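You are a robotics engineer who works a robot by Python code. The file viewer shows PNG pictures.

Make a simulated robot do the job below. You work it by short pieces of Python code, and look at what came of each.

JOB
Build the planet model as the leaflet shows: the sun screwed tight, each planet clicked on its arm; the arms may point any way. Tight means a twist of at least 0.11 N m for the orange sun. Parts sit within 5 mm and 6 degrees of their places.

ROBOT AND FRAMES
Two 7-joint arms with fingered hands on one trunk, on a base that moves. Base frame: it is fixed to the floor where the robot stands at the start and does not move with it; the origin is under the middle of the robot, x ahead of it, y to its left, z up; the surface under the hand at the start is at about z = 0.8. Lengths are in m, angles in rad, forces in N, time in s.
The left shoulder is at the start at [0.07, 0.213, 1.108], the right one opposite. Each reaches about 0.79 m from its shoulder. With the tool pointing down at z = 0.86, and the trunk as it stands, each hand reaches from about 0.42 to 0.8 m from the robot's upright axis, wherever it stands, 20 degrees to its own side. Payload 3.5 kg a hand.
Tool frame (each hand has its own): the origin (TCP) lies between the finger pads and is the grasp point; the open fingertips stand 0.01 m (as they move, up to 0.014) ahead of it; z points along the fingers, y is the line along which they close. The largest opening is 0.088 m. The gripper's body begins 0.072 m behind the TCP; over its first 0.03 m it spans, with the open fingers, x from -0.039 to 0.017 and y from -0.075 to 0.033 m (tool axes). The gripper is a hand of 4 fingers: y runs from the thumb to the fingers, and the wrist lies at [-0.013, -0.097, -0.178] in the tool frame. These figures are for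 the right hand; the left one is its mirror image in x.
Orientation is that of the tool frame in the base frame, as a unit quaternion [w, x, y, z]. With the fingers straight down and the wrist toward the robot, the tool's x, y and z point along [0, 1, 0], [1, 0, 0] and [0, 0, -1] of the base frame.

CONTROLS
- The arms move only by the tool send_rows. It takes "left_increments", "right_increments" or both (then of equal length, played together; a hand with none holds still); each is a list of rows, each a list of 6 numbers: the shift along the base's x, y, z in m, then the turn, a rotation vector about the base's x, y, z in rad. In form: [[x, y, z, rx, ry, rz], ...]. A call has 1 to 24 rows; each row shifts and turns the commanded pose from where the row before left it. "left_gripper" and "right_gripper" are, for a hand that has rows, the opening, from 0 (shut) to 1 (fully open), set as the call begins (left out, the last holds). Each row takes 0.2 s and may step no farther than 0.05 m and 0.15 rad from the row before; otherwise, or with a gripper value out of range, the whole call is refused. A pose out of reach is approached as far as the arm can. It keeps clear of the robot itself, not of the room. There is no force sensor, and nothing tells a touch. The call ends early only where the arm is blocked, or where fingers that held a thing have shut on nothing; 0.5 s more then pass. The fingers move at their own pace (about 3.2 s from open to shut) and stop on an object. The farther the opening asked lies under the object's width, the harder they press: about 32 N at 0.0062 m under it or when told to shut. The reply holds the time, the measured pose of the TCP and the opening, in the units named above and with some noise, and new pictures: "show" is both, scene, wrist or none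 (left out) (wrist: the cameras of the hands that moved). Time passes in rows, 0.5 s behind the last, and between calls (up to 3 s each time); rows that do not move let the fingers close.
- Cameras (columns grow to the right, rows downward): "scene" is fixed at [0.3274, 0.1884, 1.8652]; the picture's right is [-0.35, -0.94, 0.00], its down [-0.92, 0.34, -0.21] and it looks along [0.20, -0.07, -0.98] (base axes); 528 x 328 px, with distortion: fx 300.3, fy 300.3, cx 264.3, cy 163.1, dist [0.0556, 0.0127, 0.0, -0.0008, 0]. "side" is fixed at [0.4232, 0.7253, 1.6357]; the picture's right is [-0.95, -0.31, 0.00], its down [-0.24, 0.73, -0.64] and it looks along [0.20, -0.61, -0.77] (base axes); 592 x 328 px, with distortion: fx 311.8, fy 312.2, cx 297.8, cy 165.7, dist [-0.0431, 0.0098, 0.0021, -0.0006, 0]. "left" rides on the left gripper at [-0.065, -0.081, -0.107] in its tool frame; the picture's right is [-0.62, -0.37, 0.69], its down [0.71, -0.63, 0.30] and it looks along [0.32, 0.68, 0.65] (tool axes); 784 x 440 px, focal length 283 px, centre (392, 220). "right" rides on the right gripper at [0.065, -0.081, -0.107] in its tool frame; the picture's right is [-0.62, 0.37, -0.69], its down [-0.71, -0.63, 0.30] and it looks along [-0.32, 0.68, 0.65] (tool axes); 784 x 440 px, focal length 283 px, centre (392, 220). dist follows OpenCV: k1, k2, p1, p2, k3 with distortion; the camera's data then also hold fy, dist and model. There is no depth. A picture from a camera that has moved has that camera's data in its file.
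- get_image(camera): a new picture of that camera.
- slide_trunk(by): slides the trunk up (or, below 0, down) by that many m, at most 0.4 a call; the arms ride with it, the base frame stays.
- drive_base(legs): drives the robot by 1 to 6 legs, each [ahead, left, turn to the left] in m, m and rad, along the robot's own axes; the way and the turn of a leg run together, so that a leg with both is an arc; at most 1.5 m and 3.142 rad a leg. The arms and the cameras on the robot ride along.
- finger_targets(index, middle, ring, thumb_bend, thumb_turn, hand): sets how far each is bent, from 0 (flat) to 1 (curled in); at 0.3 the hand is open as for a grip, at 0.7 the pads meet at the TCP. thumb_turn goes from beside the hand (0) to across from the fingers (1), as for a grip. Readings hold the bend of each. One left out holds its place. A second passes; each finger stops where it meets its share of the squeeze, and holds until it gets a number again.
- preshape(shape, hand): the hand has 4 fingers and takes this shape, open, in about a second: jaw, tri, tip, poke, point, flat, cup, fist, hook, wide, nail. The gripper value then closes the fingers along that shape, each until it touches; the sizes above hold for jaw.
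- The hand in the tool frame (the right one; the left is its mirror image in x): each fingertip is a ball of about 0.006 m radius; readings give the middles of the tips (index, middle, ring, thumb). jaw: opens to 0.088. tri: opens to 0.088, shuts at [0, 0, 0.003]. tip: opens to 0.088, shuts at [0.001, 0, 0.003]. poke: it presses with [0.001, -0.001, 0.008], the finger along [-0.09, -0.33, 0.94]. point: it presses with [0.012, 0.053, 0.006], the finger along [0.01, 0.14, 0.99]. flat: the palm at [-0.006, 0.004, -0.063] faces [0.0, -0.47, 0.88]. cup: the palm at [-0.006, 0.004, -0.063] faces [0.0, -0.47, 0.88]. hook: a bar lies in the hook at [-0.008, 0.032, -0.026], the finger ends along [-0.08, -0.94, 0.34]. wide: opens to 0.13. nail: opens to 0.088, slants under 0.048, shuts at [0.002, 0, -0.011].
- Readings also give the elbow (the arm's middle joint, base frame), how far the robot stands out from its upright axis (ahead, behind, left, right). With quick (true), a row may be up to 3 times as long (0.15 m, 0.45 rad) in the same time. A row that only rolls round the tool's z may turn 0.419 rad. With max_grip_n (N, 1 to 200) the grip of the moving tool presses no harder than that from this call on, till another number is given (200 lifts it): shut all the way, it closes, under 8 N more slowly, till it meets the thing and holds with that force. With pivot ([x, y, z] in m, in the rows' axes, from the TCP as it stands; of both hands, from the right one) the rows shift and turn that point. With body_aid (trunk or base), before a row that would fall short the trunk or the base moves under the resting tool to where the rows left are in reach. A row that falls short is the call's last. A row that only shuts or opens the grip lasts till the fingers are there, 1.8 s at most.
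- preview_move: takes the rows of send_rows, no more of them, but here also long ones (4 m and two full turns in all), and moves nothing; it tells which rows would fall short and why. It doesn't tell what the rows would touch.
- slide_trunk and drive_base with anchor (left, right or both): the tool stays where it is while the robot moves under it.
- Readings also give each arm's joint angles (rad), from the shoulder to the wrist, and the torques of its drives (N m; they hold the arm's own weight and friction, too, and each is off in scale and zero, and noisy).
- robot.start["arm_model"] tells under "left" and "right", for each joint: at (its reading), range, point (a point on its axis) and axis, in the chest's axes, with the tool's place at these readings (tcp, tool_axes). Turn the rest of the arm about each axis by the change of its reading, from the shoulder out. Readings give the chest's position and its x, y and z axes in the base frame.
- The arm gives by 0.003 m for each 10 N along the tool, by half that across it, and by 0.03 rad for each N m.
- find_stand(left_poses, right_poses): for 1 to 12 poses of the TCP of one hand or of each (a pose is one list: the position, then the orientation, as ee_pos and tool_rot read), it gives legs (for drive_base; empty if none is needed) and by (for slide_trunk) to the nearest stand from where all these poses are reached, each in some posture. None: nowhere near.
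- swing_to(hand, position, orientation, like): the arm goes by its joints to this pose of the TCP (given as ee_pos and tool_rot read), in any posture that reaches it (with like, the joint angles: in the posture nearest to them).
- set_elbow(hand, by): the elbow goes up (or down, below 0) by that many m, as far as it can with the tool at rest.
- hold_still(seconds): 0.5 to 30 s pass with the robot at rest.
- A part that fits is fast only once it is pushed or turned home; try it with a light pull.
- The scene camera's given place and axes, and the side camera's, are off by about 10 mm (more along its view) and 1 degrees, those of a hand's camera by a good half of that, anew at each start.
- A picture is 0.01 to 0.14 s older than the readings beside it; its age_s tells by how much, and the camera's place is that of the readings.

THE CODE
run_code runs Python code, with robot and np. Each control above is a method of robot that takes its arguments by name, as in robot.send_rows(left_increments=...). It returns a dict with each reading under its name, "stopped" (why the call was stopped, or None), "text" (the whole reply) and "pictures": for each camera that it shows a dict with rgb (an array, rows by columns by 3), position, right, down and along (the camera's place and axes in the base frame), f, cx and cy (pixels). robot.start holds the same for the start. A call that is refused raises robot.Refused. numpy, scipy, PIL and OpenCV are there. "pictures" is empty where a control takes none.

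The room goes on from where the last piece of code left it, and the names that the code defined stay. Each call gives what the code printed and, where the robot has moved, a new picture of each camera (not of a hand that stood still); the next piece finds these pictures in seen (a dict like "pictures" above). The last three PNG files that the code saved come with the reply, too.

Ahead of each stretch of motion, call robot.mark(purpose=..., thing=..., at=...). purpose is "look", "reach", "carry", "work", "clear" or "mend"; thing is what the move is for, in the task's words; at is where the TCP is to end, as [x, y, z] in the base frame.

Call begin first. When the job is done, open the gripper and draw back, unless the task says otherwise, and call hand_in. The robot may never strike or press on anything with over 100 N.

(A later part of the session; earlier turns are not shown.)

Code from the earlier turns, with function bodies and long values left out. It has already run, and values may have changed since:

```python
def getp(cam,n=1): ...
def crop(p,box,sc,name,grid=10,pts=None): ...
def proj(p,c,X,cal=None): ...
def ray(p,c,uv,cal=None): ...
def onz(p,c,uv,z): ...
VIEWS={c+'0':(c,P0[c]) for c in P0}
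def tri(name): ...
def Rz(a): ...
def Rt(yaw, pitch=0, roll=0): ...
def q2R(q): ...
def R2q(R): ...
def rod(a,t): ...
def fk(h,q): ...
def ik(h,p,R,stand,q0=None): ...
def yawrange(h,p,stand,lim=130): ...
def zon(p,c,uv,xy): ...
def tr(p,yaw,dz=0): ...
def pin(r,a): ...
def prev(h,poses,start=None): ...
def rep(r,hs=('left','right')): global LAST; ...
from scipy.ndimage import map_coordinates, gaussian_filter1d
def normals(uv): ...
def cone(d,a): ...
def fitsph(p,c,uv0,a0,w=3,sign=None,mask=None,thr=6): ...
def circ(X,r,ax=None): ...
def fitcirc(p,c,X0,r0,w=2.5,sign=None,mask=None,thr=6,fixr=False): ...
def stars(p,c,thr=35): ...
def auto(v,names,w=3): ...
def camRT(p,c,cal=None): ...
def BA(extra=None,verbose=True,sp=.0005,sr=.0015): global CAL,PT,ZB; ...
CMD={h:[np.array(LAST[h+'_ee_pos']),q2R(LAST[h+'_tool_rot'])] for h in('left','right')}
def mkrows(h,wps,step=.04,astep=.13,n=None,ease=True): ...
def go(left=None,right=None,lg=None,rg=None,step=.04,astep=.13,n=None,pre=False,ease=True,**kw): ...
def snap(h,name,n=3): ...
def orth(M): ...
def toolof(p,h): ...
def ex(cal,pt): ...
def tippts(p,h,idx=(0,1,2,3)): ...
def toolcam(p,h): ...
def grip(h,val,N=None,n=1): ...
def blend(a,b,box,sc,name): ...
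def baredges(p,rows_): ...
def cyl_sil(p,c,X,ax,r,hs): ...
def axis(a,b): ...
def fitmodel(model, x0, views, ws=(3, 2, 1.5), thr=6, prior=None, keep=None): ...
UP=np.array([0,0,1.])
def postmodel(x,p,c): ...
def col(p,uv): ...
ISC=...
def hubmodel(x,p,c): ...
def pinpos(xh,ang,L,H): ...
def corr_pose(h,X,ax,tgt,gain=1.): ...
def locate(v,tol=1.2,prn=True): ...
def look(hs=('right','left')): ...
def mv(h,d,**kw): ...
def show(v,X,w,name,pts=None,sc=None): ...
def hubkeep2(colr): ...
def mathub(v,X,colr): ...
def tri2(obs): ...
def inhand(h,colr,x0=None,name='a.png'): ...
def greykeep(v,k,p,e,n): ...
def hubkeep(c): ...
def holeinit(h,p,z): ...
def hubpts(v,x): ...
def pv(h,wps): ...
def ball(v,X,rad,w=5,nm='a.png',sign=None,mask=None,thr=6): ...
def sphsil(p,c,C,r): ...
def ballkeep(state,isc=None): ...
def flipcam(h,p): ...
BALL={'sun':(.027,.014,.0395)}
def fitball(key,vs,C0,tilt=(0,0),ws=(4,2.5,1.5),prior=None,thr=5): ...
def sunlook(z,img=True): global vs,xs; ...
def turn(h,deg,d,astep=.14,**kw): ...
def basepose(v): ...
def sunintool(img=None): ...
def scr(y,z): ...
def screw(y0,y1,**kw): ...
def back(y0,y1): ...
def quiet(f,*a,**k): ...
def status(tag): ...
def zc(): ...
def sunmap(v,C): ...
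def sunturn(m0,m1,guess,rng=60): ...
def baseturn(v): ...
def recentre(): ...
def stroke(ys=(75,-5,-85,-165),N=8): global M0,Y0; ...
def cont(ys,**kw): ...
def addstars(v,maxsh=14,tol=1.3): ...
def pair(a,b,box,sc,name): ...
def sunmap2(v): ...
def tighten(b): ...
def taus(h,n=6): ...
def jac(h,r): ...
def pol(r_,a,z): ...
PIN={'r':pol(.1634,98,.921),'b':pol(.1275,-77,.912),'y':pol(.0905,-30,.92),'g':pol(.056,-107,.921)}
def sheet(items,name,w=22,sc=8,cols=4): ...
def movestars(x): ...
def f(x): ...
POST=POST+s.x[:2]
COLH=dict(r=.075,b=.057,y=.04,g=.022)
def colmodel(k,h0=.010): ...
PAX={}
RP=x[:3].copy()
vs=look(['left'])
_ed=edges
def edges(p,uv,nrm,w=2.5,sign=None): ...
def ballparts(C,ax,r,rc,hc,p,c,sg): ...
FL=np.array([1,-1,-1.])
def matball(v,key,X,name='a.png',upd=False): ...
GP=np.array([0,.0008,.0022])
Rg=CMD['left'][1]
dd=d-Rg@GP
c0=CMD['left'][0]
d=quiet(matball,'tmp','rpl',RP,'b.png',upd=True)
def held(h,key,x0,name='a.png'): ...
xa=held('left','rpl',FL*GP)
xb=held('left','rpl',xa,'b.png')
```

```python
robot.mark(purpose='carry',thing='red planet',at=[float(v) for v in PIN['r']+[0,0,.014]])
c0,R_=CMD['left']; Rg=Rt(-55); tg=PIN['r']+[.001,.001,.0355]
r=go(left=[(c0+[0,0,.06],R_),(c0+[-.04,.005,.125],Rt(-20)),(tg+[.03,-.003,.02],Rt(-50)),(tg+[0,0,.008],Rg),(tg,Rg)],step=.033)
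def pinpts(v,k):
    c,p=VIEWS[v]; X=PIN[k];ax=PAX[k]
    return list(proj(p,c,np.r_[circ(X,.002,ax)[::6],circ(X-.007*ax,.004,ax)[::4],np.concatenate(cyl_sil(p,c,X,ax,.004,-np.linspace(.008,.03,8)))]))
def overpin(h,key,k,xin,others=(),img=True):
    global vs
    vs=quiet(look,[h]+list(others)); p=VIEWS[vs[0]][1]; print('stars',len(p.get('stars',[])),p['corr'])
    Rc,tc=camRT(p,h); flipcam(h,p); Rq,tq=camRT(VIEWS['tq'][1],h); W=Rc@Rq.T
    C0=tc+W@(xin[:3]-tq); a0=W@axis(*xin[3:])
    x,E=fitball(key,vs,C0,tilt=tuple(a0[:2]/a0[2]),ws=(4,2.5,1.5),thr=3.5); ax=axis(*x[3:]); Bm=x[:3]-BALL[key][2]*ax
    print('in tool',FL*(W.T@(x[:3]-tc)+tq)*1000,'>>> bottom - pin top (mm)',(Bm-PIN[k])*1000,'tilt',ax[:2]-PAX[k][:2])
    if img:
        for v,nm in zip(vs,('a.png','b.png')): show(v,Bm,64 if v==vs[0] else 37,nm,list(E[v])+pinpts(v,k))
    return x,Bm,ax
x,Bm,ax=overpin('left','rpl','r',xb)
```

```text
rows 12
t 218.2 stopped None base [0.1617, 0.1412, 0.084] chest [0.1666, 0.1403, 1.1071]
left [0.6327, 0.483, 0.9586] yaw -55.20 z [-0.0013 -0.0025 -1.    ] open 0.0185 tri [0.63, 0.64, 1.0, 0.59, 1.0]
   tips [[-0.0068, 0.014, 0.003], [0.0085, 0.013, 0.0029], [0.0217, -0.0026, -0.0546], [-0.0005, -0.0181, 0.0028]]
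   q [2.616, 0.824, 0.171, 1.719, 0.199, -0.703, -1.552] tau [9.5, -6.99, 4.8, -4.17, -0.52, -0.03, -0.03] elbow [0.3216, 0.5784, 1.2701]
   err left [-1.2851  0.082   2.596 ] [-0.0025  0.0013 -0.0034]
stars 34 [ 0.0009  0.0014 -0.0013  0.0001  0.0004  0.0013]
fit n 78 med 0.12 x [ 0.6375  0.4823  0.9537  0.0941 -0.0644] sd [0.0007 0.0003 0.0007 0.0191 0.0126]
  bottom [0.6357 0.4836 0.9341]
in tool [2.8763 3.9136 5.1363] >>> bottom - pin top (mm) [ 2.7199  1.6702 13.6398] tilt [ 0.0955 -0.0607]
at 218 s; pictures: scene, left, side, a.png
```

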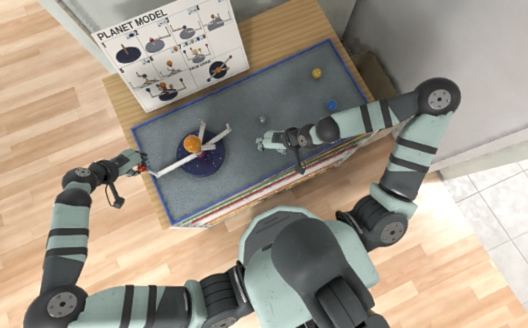

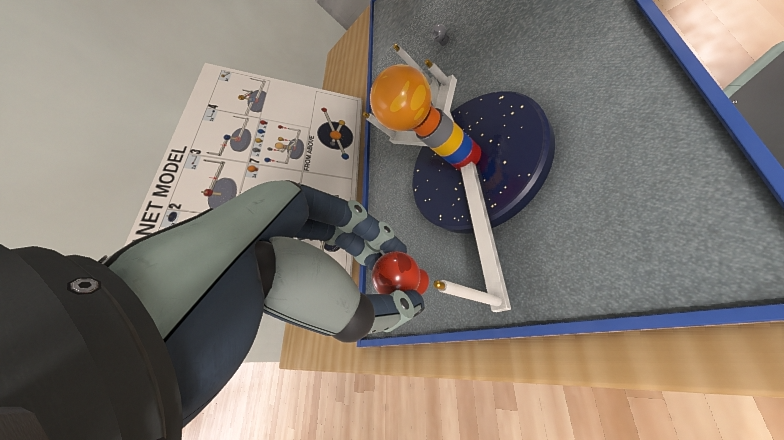

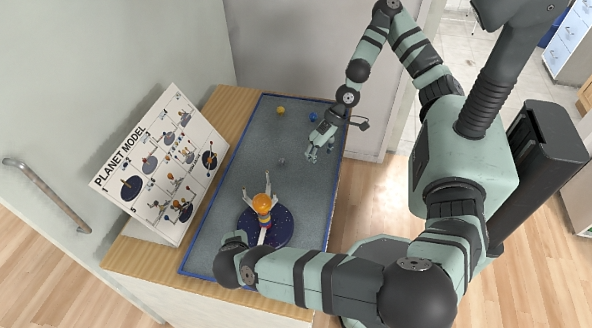

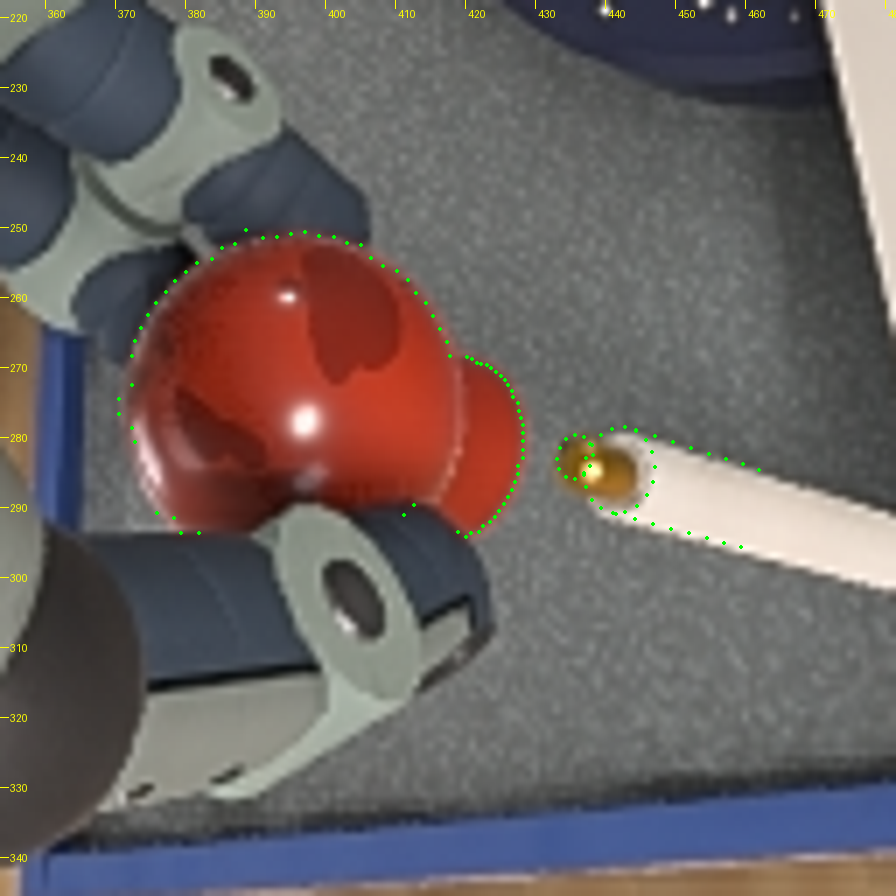

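```python
def fitheld(h,key,p,xin,others=()):
    # distance from the hand camera is kept from the pick-up; one edge bias is free
    Rc,tc=camRT(p,h); flipcam(h,p); Rq,tq=camRT(VIEWS['tq'][1],h); W=Rc@Rq.T
    C0=tc+W@(xin[:3]-tq); a0=W@axis(*xin[3:5]); L=np.linalg.norm(C0-tc); r_,rc,hc=BALL[key]; st=dict(C=C0,r=r_); VIEWS['cur']=(h,p)
    def model(x,pp,c):
        st['C']=x[:3].copy(); b=x[5] if c==h else x[6]; return ballparts(x[:3],axis(x[3],x[4]),r_+b,rc+b*.7,hc,pp,c,None)
    sd=.00015 if not others else .0008
    x,E=fitmodel(model,[*C0,*(a0[:2]/a0[2]),0,0],['cur']+list(others),ws=(4,2.5,1.5),thr=3.5,keep=ballkeep(st,ISC.get(key)),
       prior=lambda x:np.r_[np.repeat((np.linalg.norm(x[:3]-tc)-L)/sd*.4,4 if not others else 1),(x[3:5]-a0[:2])/.1,x[5:]/.001])
    print('in tool',FL*(W.T@(x[:3]-tc)+tq)*1000,'tilt',(FL*(W.T@axis(*x[3:5])))[:2]); return x,E
def pinfit(v,k):
    c,p=VIEWS[v]
    def m(x,p,c):
        X=np.r_[x[:2],PIN[k][2]]; ax=PAX[k]; hs=-np.linspace(.010,.007+min(COLH[k]*.8,.035),16); t=camRT(p,c)[1]
        cc=circ(X-.0003*ax,.0023,ax); i=int(np.argmax(np.linalg.norm(cc-t,axis=1))); cc=np.roll(cc,14-i,0)[:29]
        return [(s,None,X+np.outer(hs,ax)) for s in cyl_sil(p,c,X,ax,.004,hs)]+[(cc,None,X-.002*ax)]
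    x,E=fitmodel(m,PIN[k][:2],[v],ws=(3,2,1.5),thr=4); print('pin shift',(x-PIN[k][:2])*1000); return np.r_[x,PIN[k][2]],E[v]
def overpin(h,key,k,xin,others=(),img=True,refit=False):
    global vs
    vs=quiet(look,[h]+list(others)); p=VIEWS[vs[0]][1]; print('stars',[len(VIEWS[v][1].get('stars',[])) for v in vs],p['corr'])
    x,E=fitheld(h,key,p,xin,vs[1:]); E[vs[0]]=E['cur']; ax=axis(*x[3:5]); Bm=x[:3]-BALL[key][2]*ax
    if refit: PIN[k],_=pinfit(vs[0],k)
    print('>>> bottom - pin top (mm)',(Bm-PIN[k])*1000,'tilt',ax[:2]-PAX[k][:2],'tau',LAST[h+'_joint torques'])
    if img:
        for v,nm in zip(vs,('a.png','b.png')): show(v,Bm,64 if v==vs[0] else 37,nm,list(E[v])+pinpts(v,k))
    return x,Bm,ax
PIN0={k:v.copy() for k,v in PIN.items()}
xin=np.r_[FL*[.0002,0,.0011],0,0]
x,Bm,ax=overpin('left','rpl','r',xin,refit=True)
```

```text
stars [34] [ 0.0009  0.0014 -0.0013  0.0001  0.0004  0.0013]
fit n 84 med 0.14 x [ 0.6333  0.4836  0.9581  0.0497 -0.0441 -0.0005  0.    ] sd [0.0001 0.0001 0.0001 0.0107 0.0088 0.0001 0.0004]
in tool [0.1368 0.4552 0.782 ] tilt [0.0137 0.0649]
fit n 61 med 0.13 x [0.6329 0.4824] sd [0.0001 0.0001]
pin shift [-0.0564  0.4271]
>>> bottom - pin top (mm) [-0.5808  2.1298 17.9213] tilt [ 0.0517 -0.0407] tau [9.5, -6.99, 4.8, -4.17, -0.52, -0.03, -0.03]
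at 218 s; pictures: a.png
```

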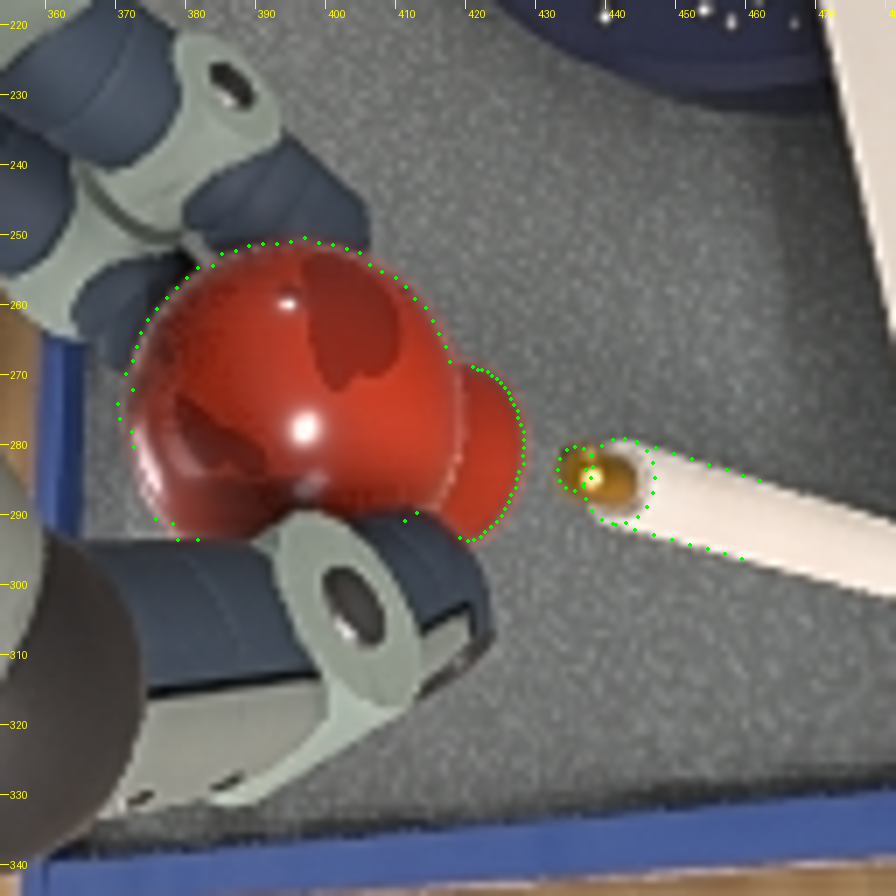

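```python
VIEWS['gripr']=VIEWS['tmp']
def colfit(v,k,h0=.011):
    c,p=VIEWS[v]
    def m(x,p,c):
        X=np.r_[x[:2],PIN[k][2]]; ax=PAX[k]; hs=-np.linspace(h0,max(h0+.004,.007+min(COLH[k]*.85,.04)),16)
        return [(s,None,X+np.outer(hs,ax)) for s in cyl_sil(p,c,X,ax,.004,hs)]
    x,E=quiet(fitmodel,m,PIN[k][:2],[v],ws=(3,2,1.5),thr=4,prior=lambda x:(x-PIN[k][:2])/.0008); return x-PIN[k][:2]
def rigid(h,key,k,xin,others=(),ref=None):
    global vs
    vs=quiet(look,[h]+list(others)); p=VIEWS[vs[0]][1]
    Rc,tc=camRT(p,h); flipcam(h,p); Rq,tq=camRT(VIEWS['tq'][1],h); W=Rc@Rq.T
    C=tc+W@(xin[:3]-tq); ax=W@axis(*xin[3:5]); r_,rc,hc=BALL[key]; Bm=C-hc*ax
    print('>>> stars',[len(VIEWS[v][1].get('stars',[])) for v in vs],'bottom - pin top (mm)',np.round((Bm-PIN[k])*1000,2),'tilt',ax[:2]-PAX[k][:2],'column shift',np.round(colfit(vs[0],k,.02 if k!='g' else .015)*1000,2),'tau',LAST[h+'_joint torques'])
    for v,nm in zip(vs,('a.png','b.png')):
        c,pp=VIEWS[v]; pts=list(np.concatenate([proj(pp,c,m[0][::3]) for m in ballparts(C,ax,r_,rc,hc,pp,c,None)]))
        show(v,Bm,64 if v==vs[0] else 37,nm,pts+pinpts(v,k))
    if ref: pair(ref,vs[0],(345,225,445,325),7,'c.png')
    return Bm,ax
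Bm,ax=rigid('left','rpl','r',xin)
e=PIN['r']-Bm; c0,R_=CMD['left']
r=quiet(go,left=[(c0+e*[1,1,.4],R_),(c0+e+[0,0,.0025],R_)],step=.005,ease=False)
Bm,ax=rigid('left','rpl','r',xin,ref='gripr')
```

```text
>>> stars [34] bottom - pin top (mm) [ 0.16  1.65 17.56] tilt [0.0033 0.0047] column shift [-0.01  0.04] tau [9.5, -6.99, 4.8, -4.17, -0.52, -0.03, -0.03]
>>> stars [34] bottom - pin top (mm) [-0.22  0.48  1.39] tilt [0.0031 0.0049] column shift [-0.02 -0.03] tau [10.36, -5.97, 4.47, -3.59, -0.64, 0.01, -0.08]
at 220 s; pictures: scene, left, side, a.png, c.png
```

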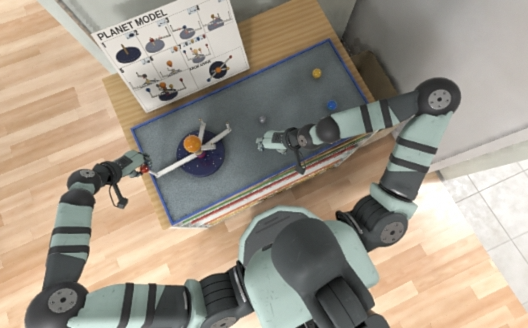

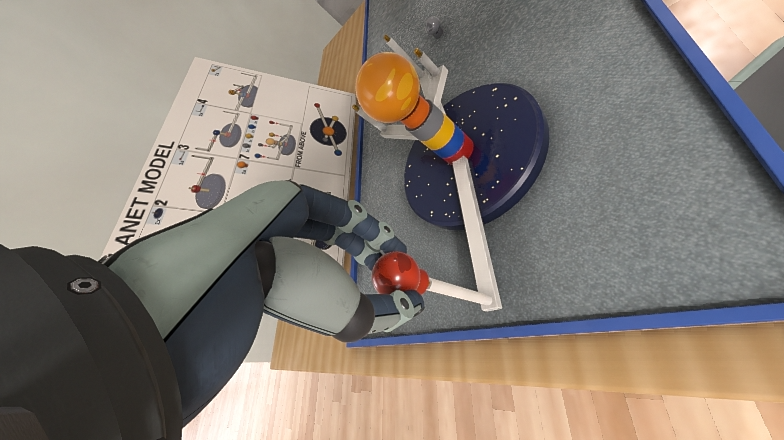

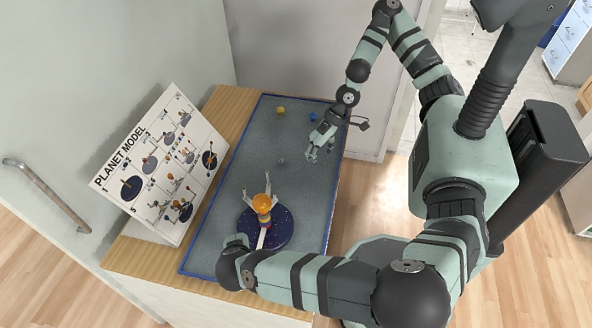

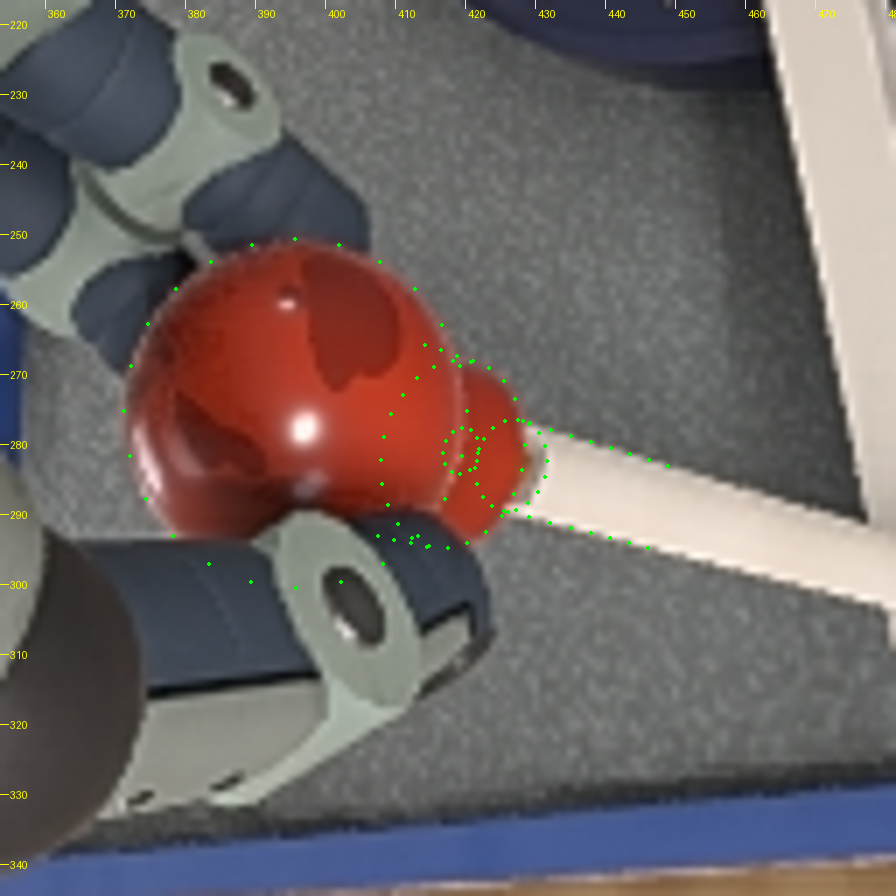

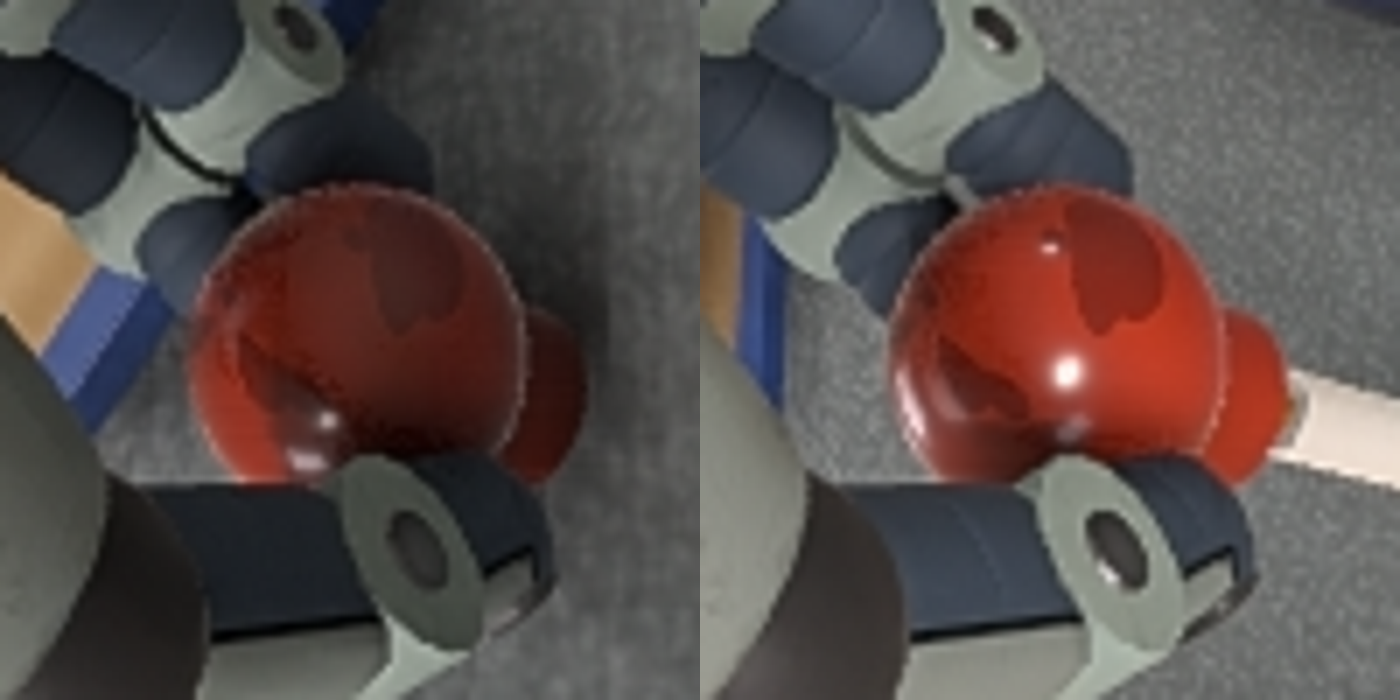

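```python
def force(h,T0):
    J=jac(h,LAST)[:,:3]; sig=np.array([.7,.6,.35,.35,.15,.12,.1]); return np.round(np.linalg.lstsq(J/sig[:,None],(np.array(LAST[h+'_joint torques'])-T0)/sig,rcond=None)[0],1)
def sunoff(v):
    c,p=VIEWS[v]; C=np.r_[POST,.9377]; t=camRT(p,c)[1]; L=np.linalg.norm(C-t); f=fitsph(p,c,proj(p,c,C),np.arcsin(.027/L),4); return np.round((t+f['d']*L-C)*1000,1)
def press(h,key,k,xin,d,ref,T0,others=(),n=2,**kw):
    quiet(mv,h,d,n=n,ease=False,**kw); Bm,ax=rigid(h,key,k,xin,others,ref)
    print('     F',force(h,T0),'err',np.round((np.array(LAST[h+'_ee_pos'])-CMD[h][0])*1000,1),'sun',[sunoff(v) for v in vs],'open',LAST[h+'_opening']); return Bm
robot.mark(purpose='work',thing='red planet',at=[float(v) for v in PIN['r']+[0,0,.0135]])
T0=np.array(LAST['left_joint torques']); vv=quiet(look,['left','right']); print([sunoff(v) for v in vv])
Bm=press('left','rpl','r',xin,[.0002,-.0005,-.004],'gripr',T0,['right'],n=3)
```

```text
[array([ 0.2,  0.3, -0.2]), array([ 0.1, -0.2, -0.4])]
>>> stars [33, 15] bottom - pin top (mm) [ 0.36  0.28 -2.32] tilt [0.0037 0.0051] column shift [0.04 0.08] tau [9.38, -5.99, 4.58, -3.42, -0.71, 0.07, -0.1]
     F [ 1.  -1.  -1.7] err [ 0.1 -0.6  2. ] sun [array([ 0.3,  0.4, -0.3]), array([ 0.1, -0.2, -0.4])] open 0.0185
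at 220 s; pictures: scene, left, side, a.png, b.png, c.png
```

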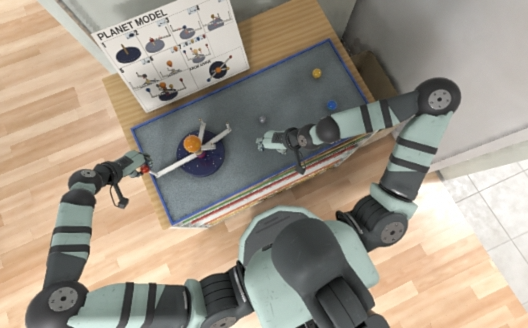

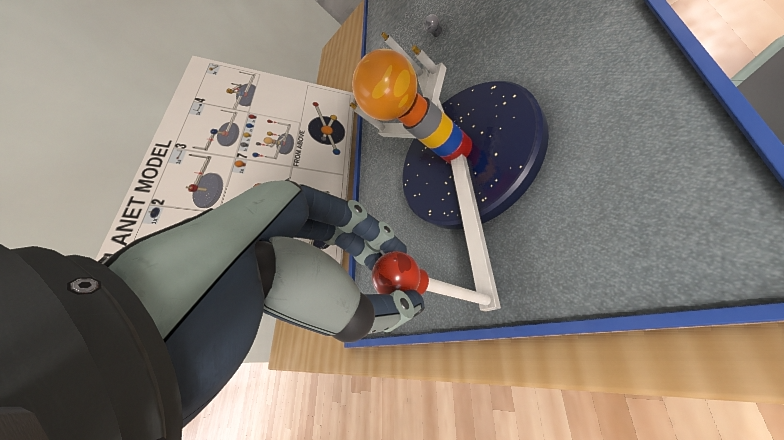

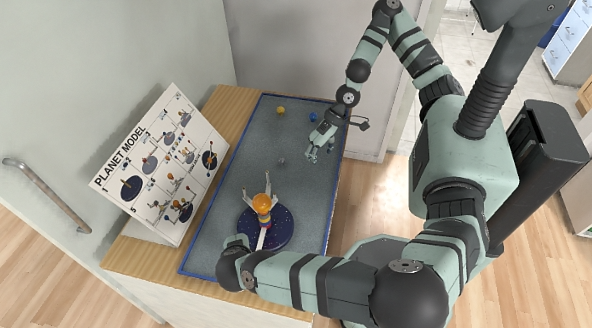

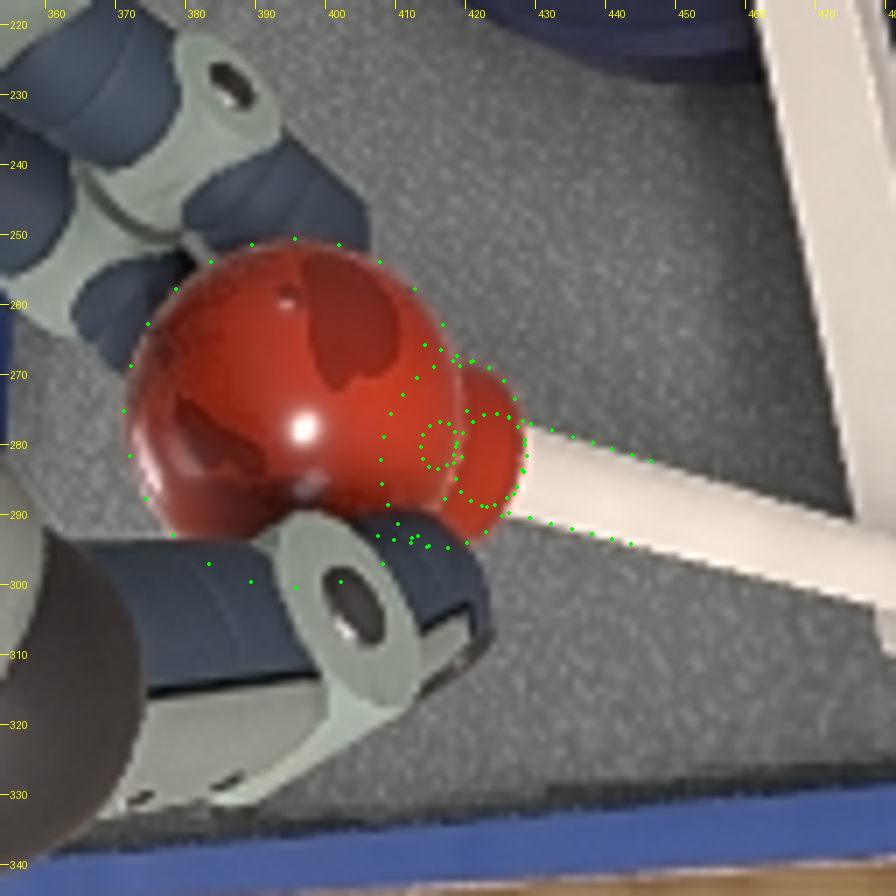

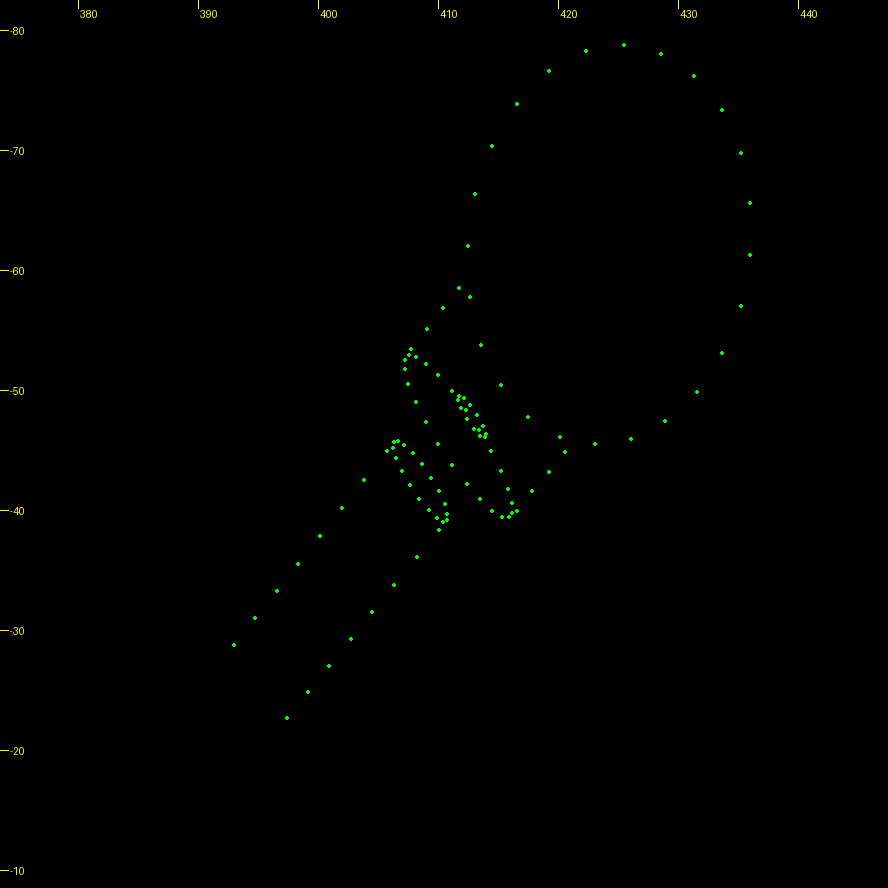

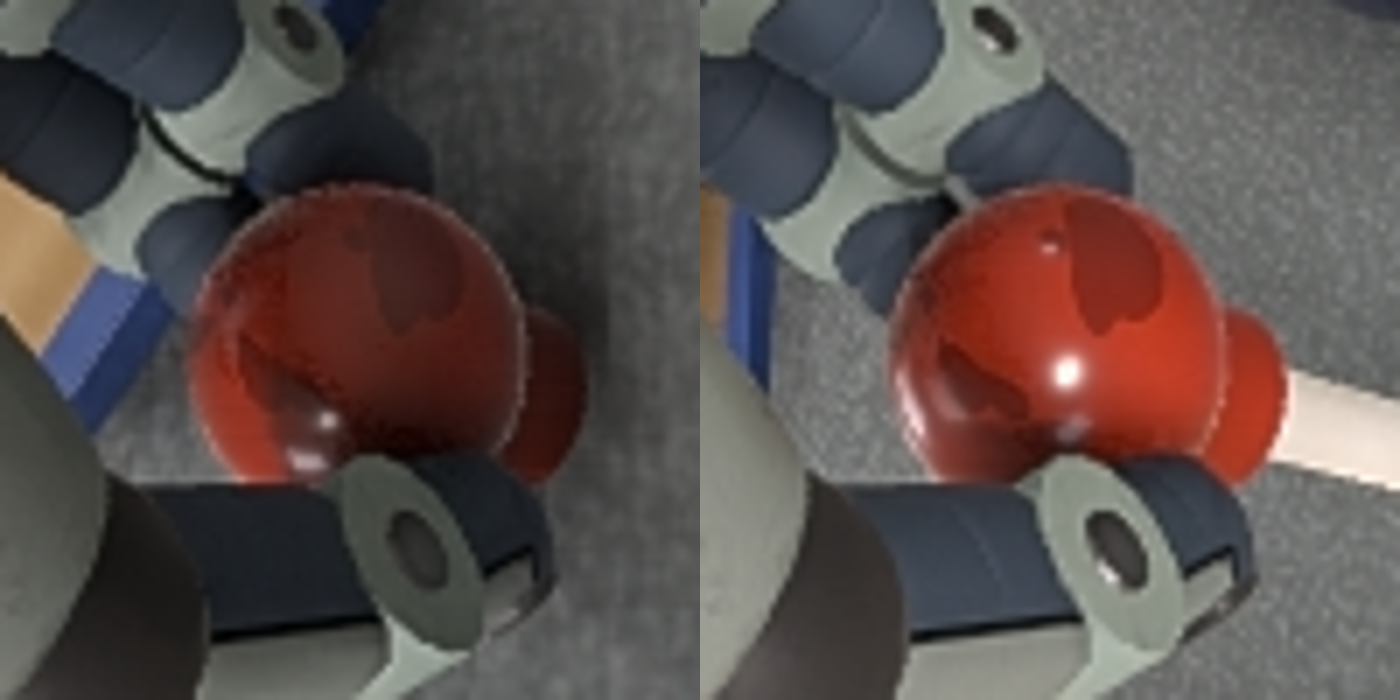

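```python
T0=np.mean([T0,LAST['left_joint torques']],0)
Bm=press('left','rpl','r',xin,[-.0002,-.0002,-.003],'gripr',T0,['right'],n=2,max_grip_n=11)
if force('left',T0)[2]>-5: Bm=press('left','rpl','r',xin,[0,0,-.002],'gripr',T0,['right'],n=2)
crop(VIEWS[vs[1]][1],(290,0,500,200),4,'b.png')
```

```text
>>> stars [33, 15] bottom - pin top (mm) [-0.45 -0.53 -5.28] tilt [0.0023 0.0037] column shift [-0.04 -0.21] tau [9.87, -5.97, 4.65, -3.43, -0.63, -0.05, -0.04]
     F [-0.5 -0.   0.5] err [-0.9 -0.4  2.2] sun [array([-0.3,  0.2, -0.8]), array([ 0.1, -0.2, -0.4])] open 0.0175
>>> stars [35, 14] bottom - pin top (mm) [-0.68 -0.61 -6.29] tilt [0.0023 0.0032] column shift [-0.09 -0.25] tau [9.46, -5.66, 4.44, -2.63, -0.64, -0.16, -0.03]
     F [-0.5 -1.3 -1.3] err [-2.2 -1.9  2.9] sun [array([-0.2,  0.3, -0.8]), array([-0. , -0.1, -0.2])] open 0.0176
at 223 s; pictures: scene, left, side, a.png, c.png, b.png
```

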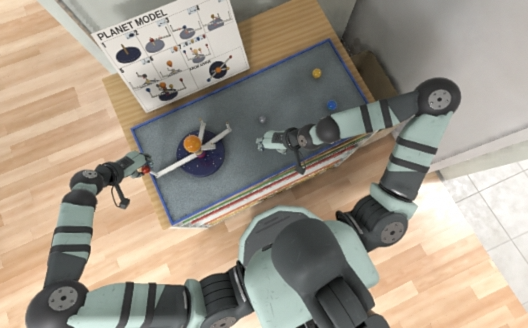

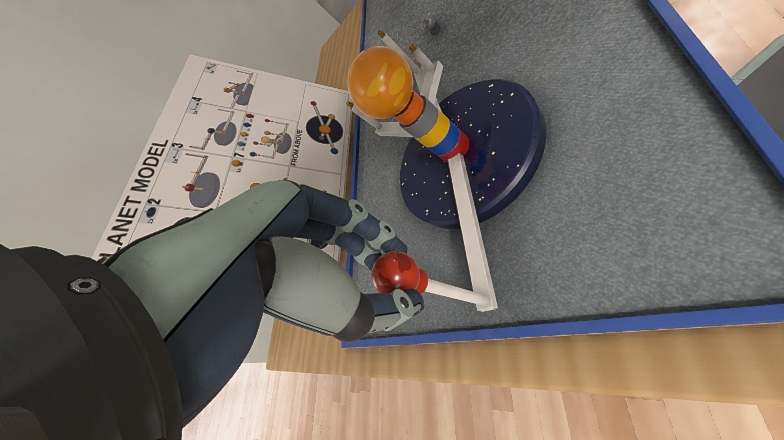

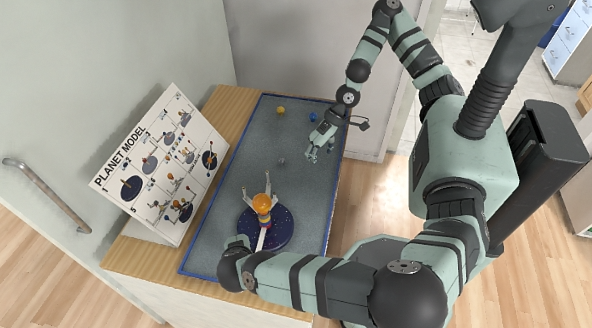

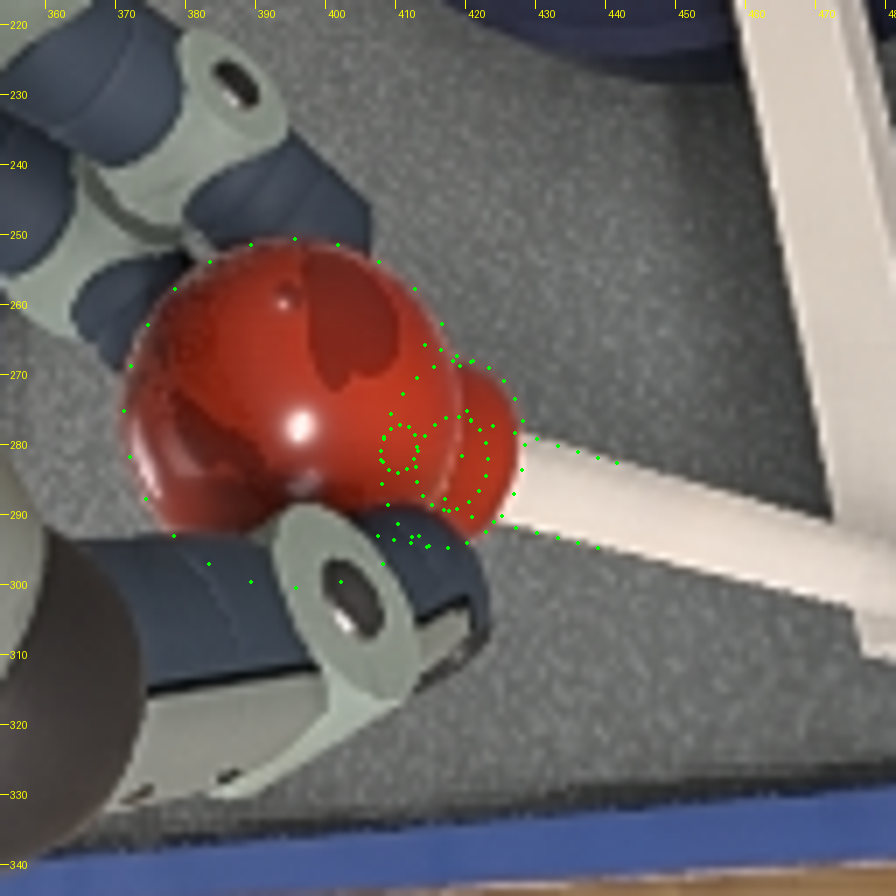

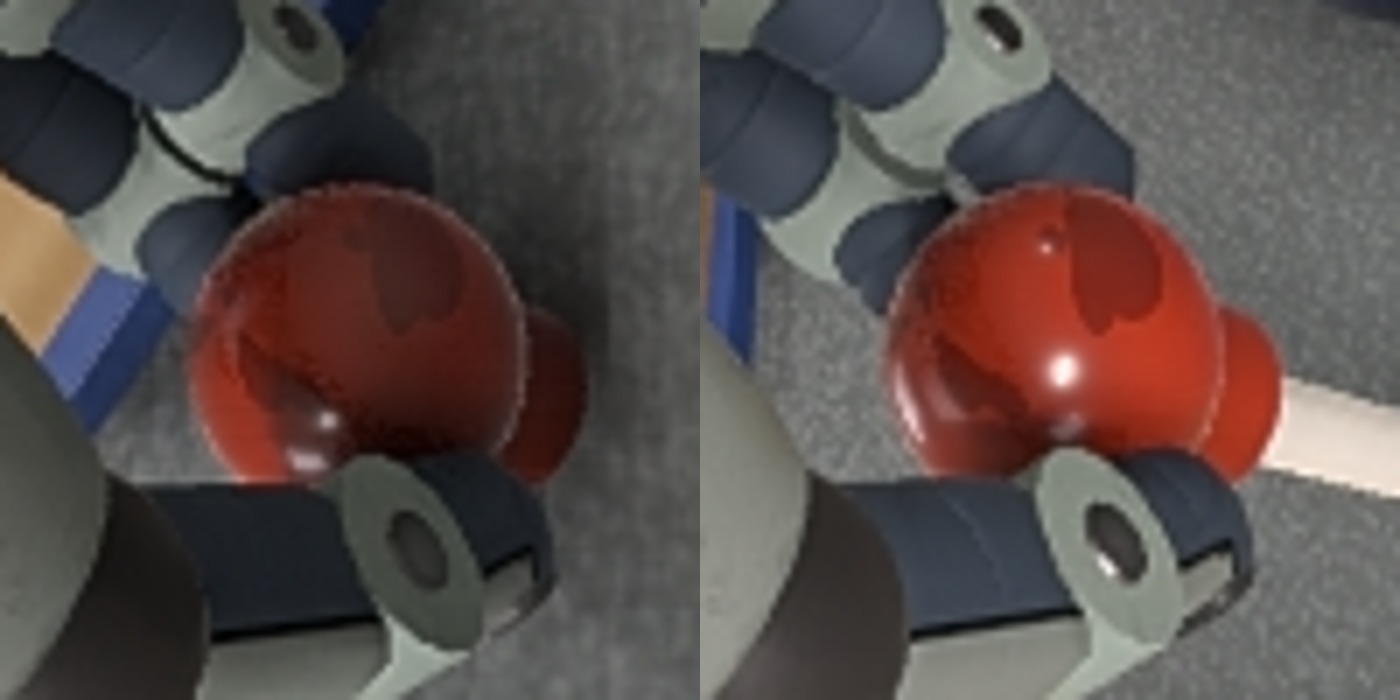

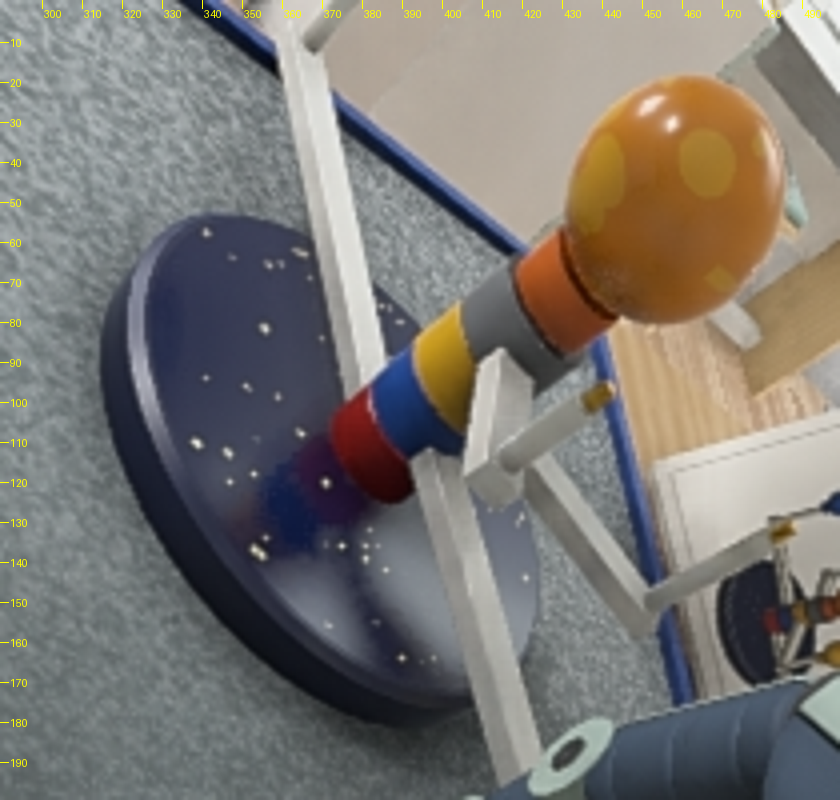

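```python
for i in range(3):
    Bm=press('left','rpl','r',xin,[.0002,.0002,-.0015],'gripr',T0,['right'],n=2)
    if force('left',T0)[2]<-9 or np.linalg.norm(sunoff(vs[1])-[.1,-.2,-.4])>1.: break
crop(VIEWS[vs[1]][1],(290,0,500,200),4,'b.png')
```

```text
>>> stars [34, 16] bottom - pin top (mm) [-0.41 -0.4  -7.29] tilt [0.0009 0.004 ] column shift [-0.1  -0.41] tau [8.28, -6.47, 4.45, -3.06, -0.7, -0.14, -0.07]
     F [ 0.1 -1.5 -1.9] err [-0.8  0.2  3.2] sun [array([-0.3,  0.2, -0.8]), array([-0.1, -0.1, -0.4])] open 0.0179
>>> stars [36, 15] bottom - pin top (mm) [ 0.16 -0.05 -8.2 ] tilt [0.0014 0.0057] column shift [-0.   -0.01] tau [7.47, -5.75, 3.71, -2.54, -0.46, -0.09, -0.08]
     F [ 0.2 -1.6 -4.6] err [-1.   0.1  4.2] sun [array([ 0.3,  0.4, -0.3]), array([-0. , -0.1, -0.3])] open 0.0179
>>> stars [33, 17] bottom - pin top (mm) [ 0.37  0.2  -8.56] tilt [0.0006 0.0039] column shift [0.02 0.29] tau [6.88, -5.7, 3.49, -2.25, -0.42, -0.07, -0.11]
     F [ 0.6 -2.2 -6.1] err [-0.4  0.4  5.2] sun [array([ 0.3,  0.4, -0.2]), array([-0.1, -0.1, -0.3])] open 0.018
at 224 s; pictures: scene, side, a.png, c.png, b.png
```

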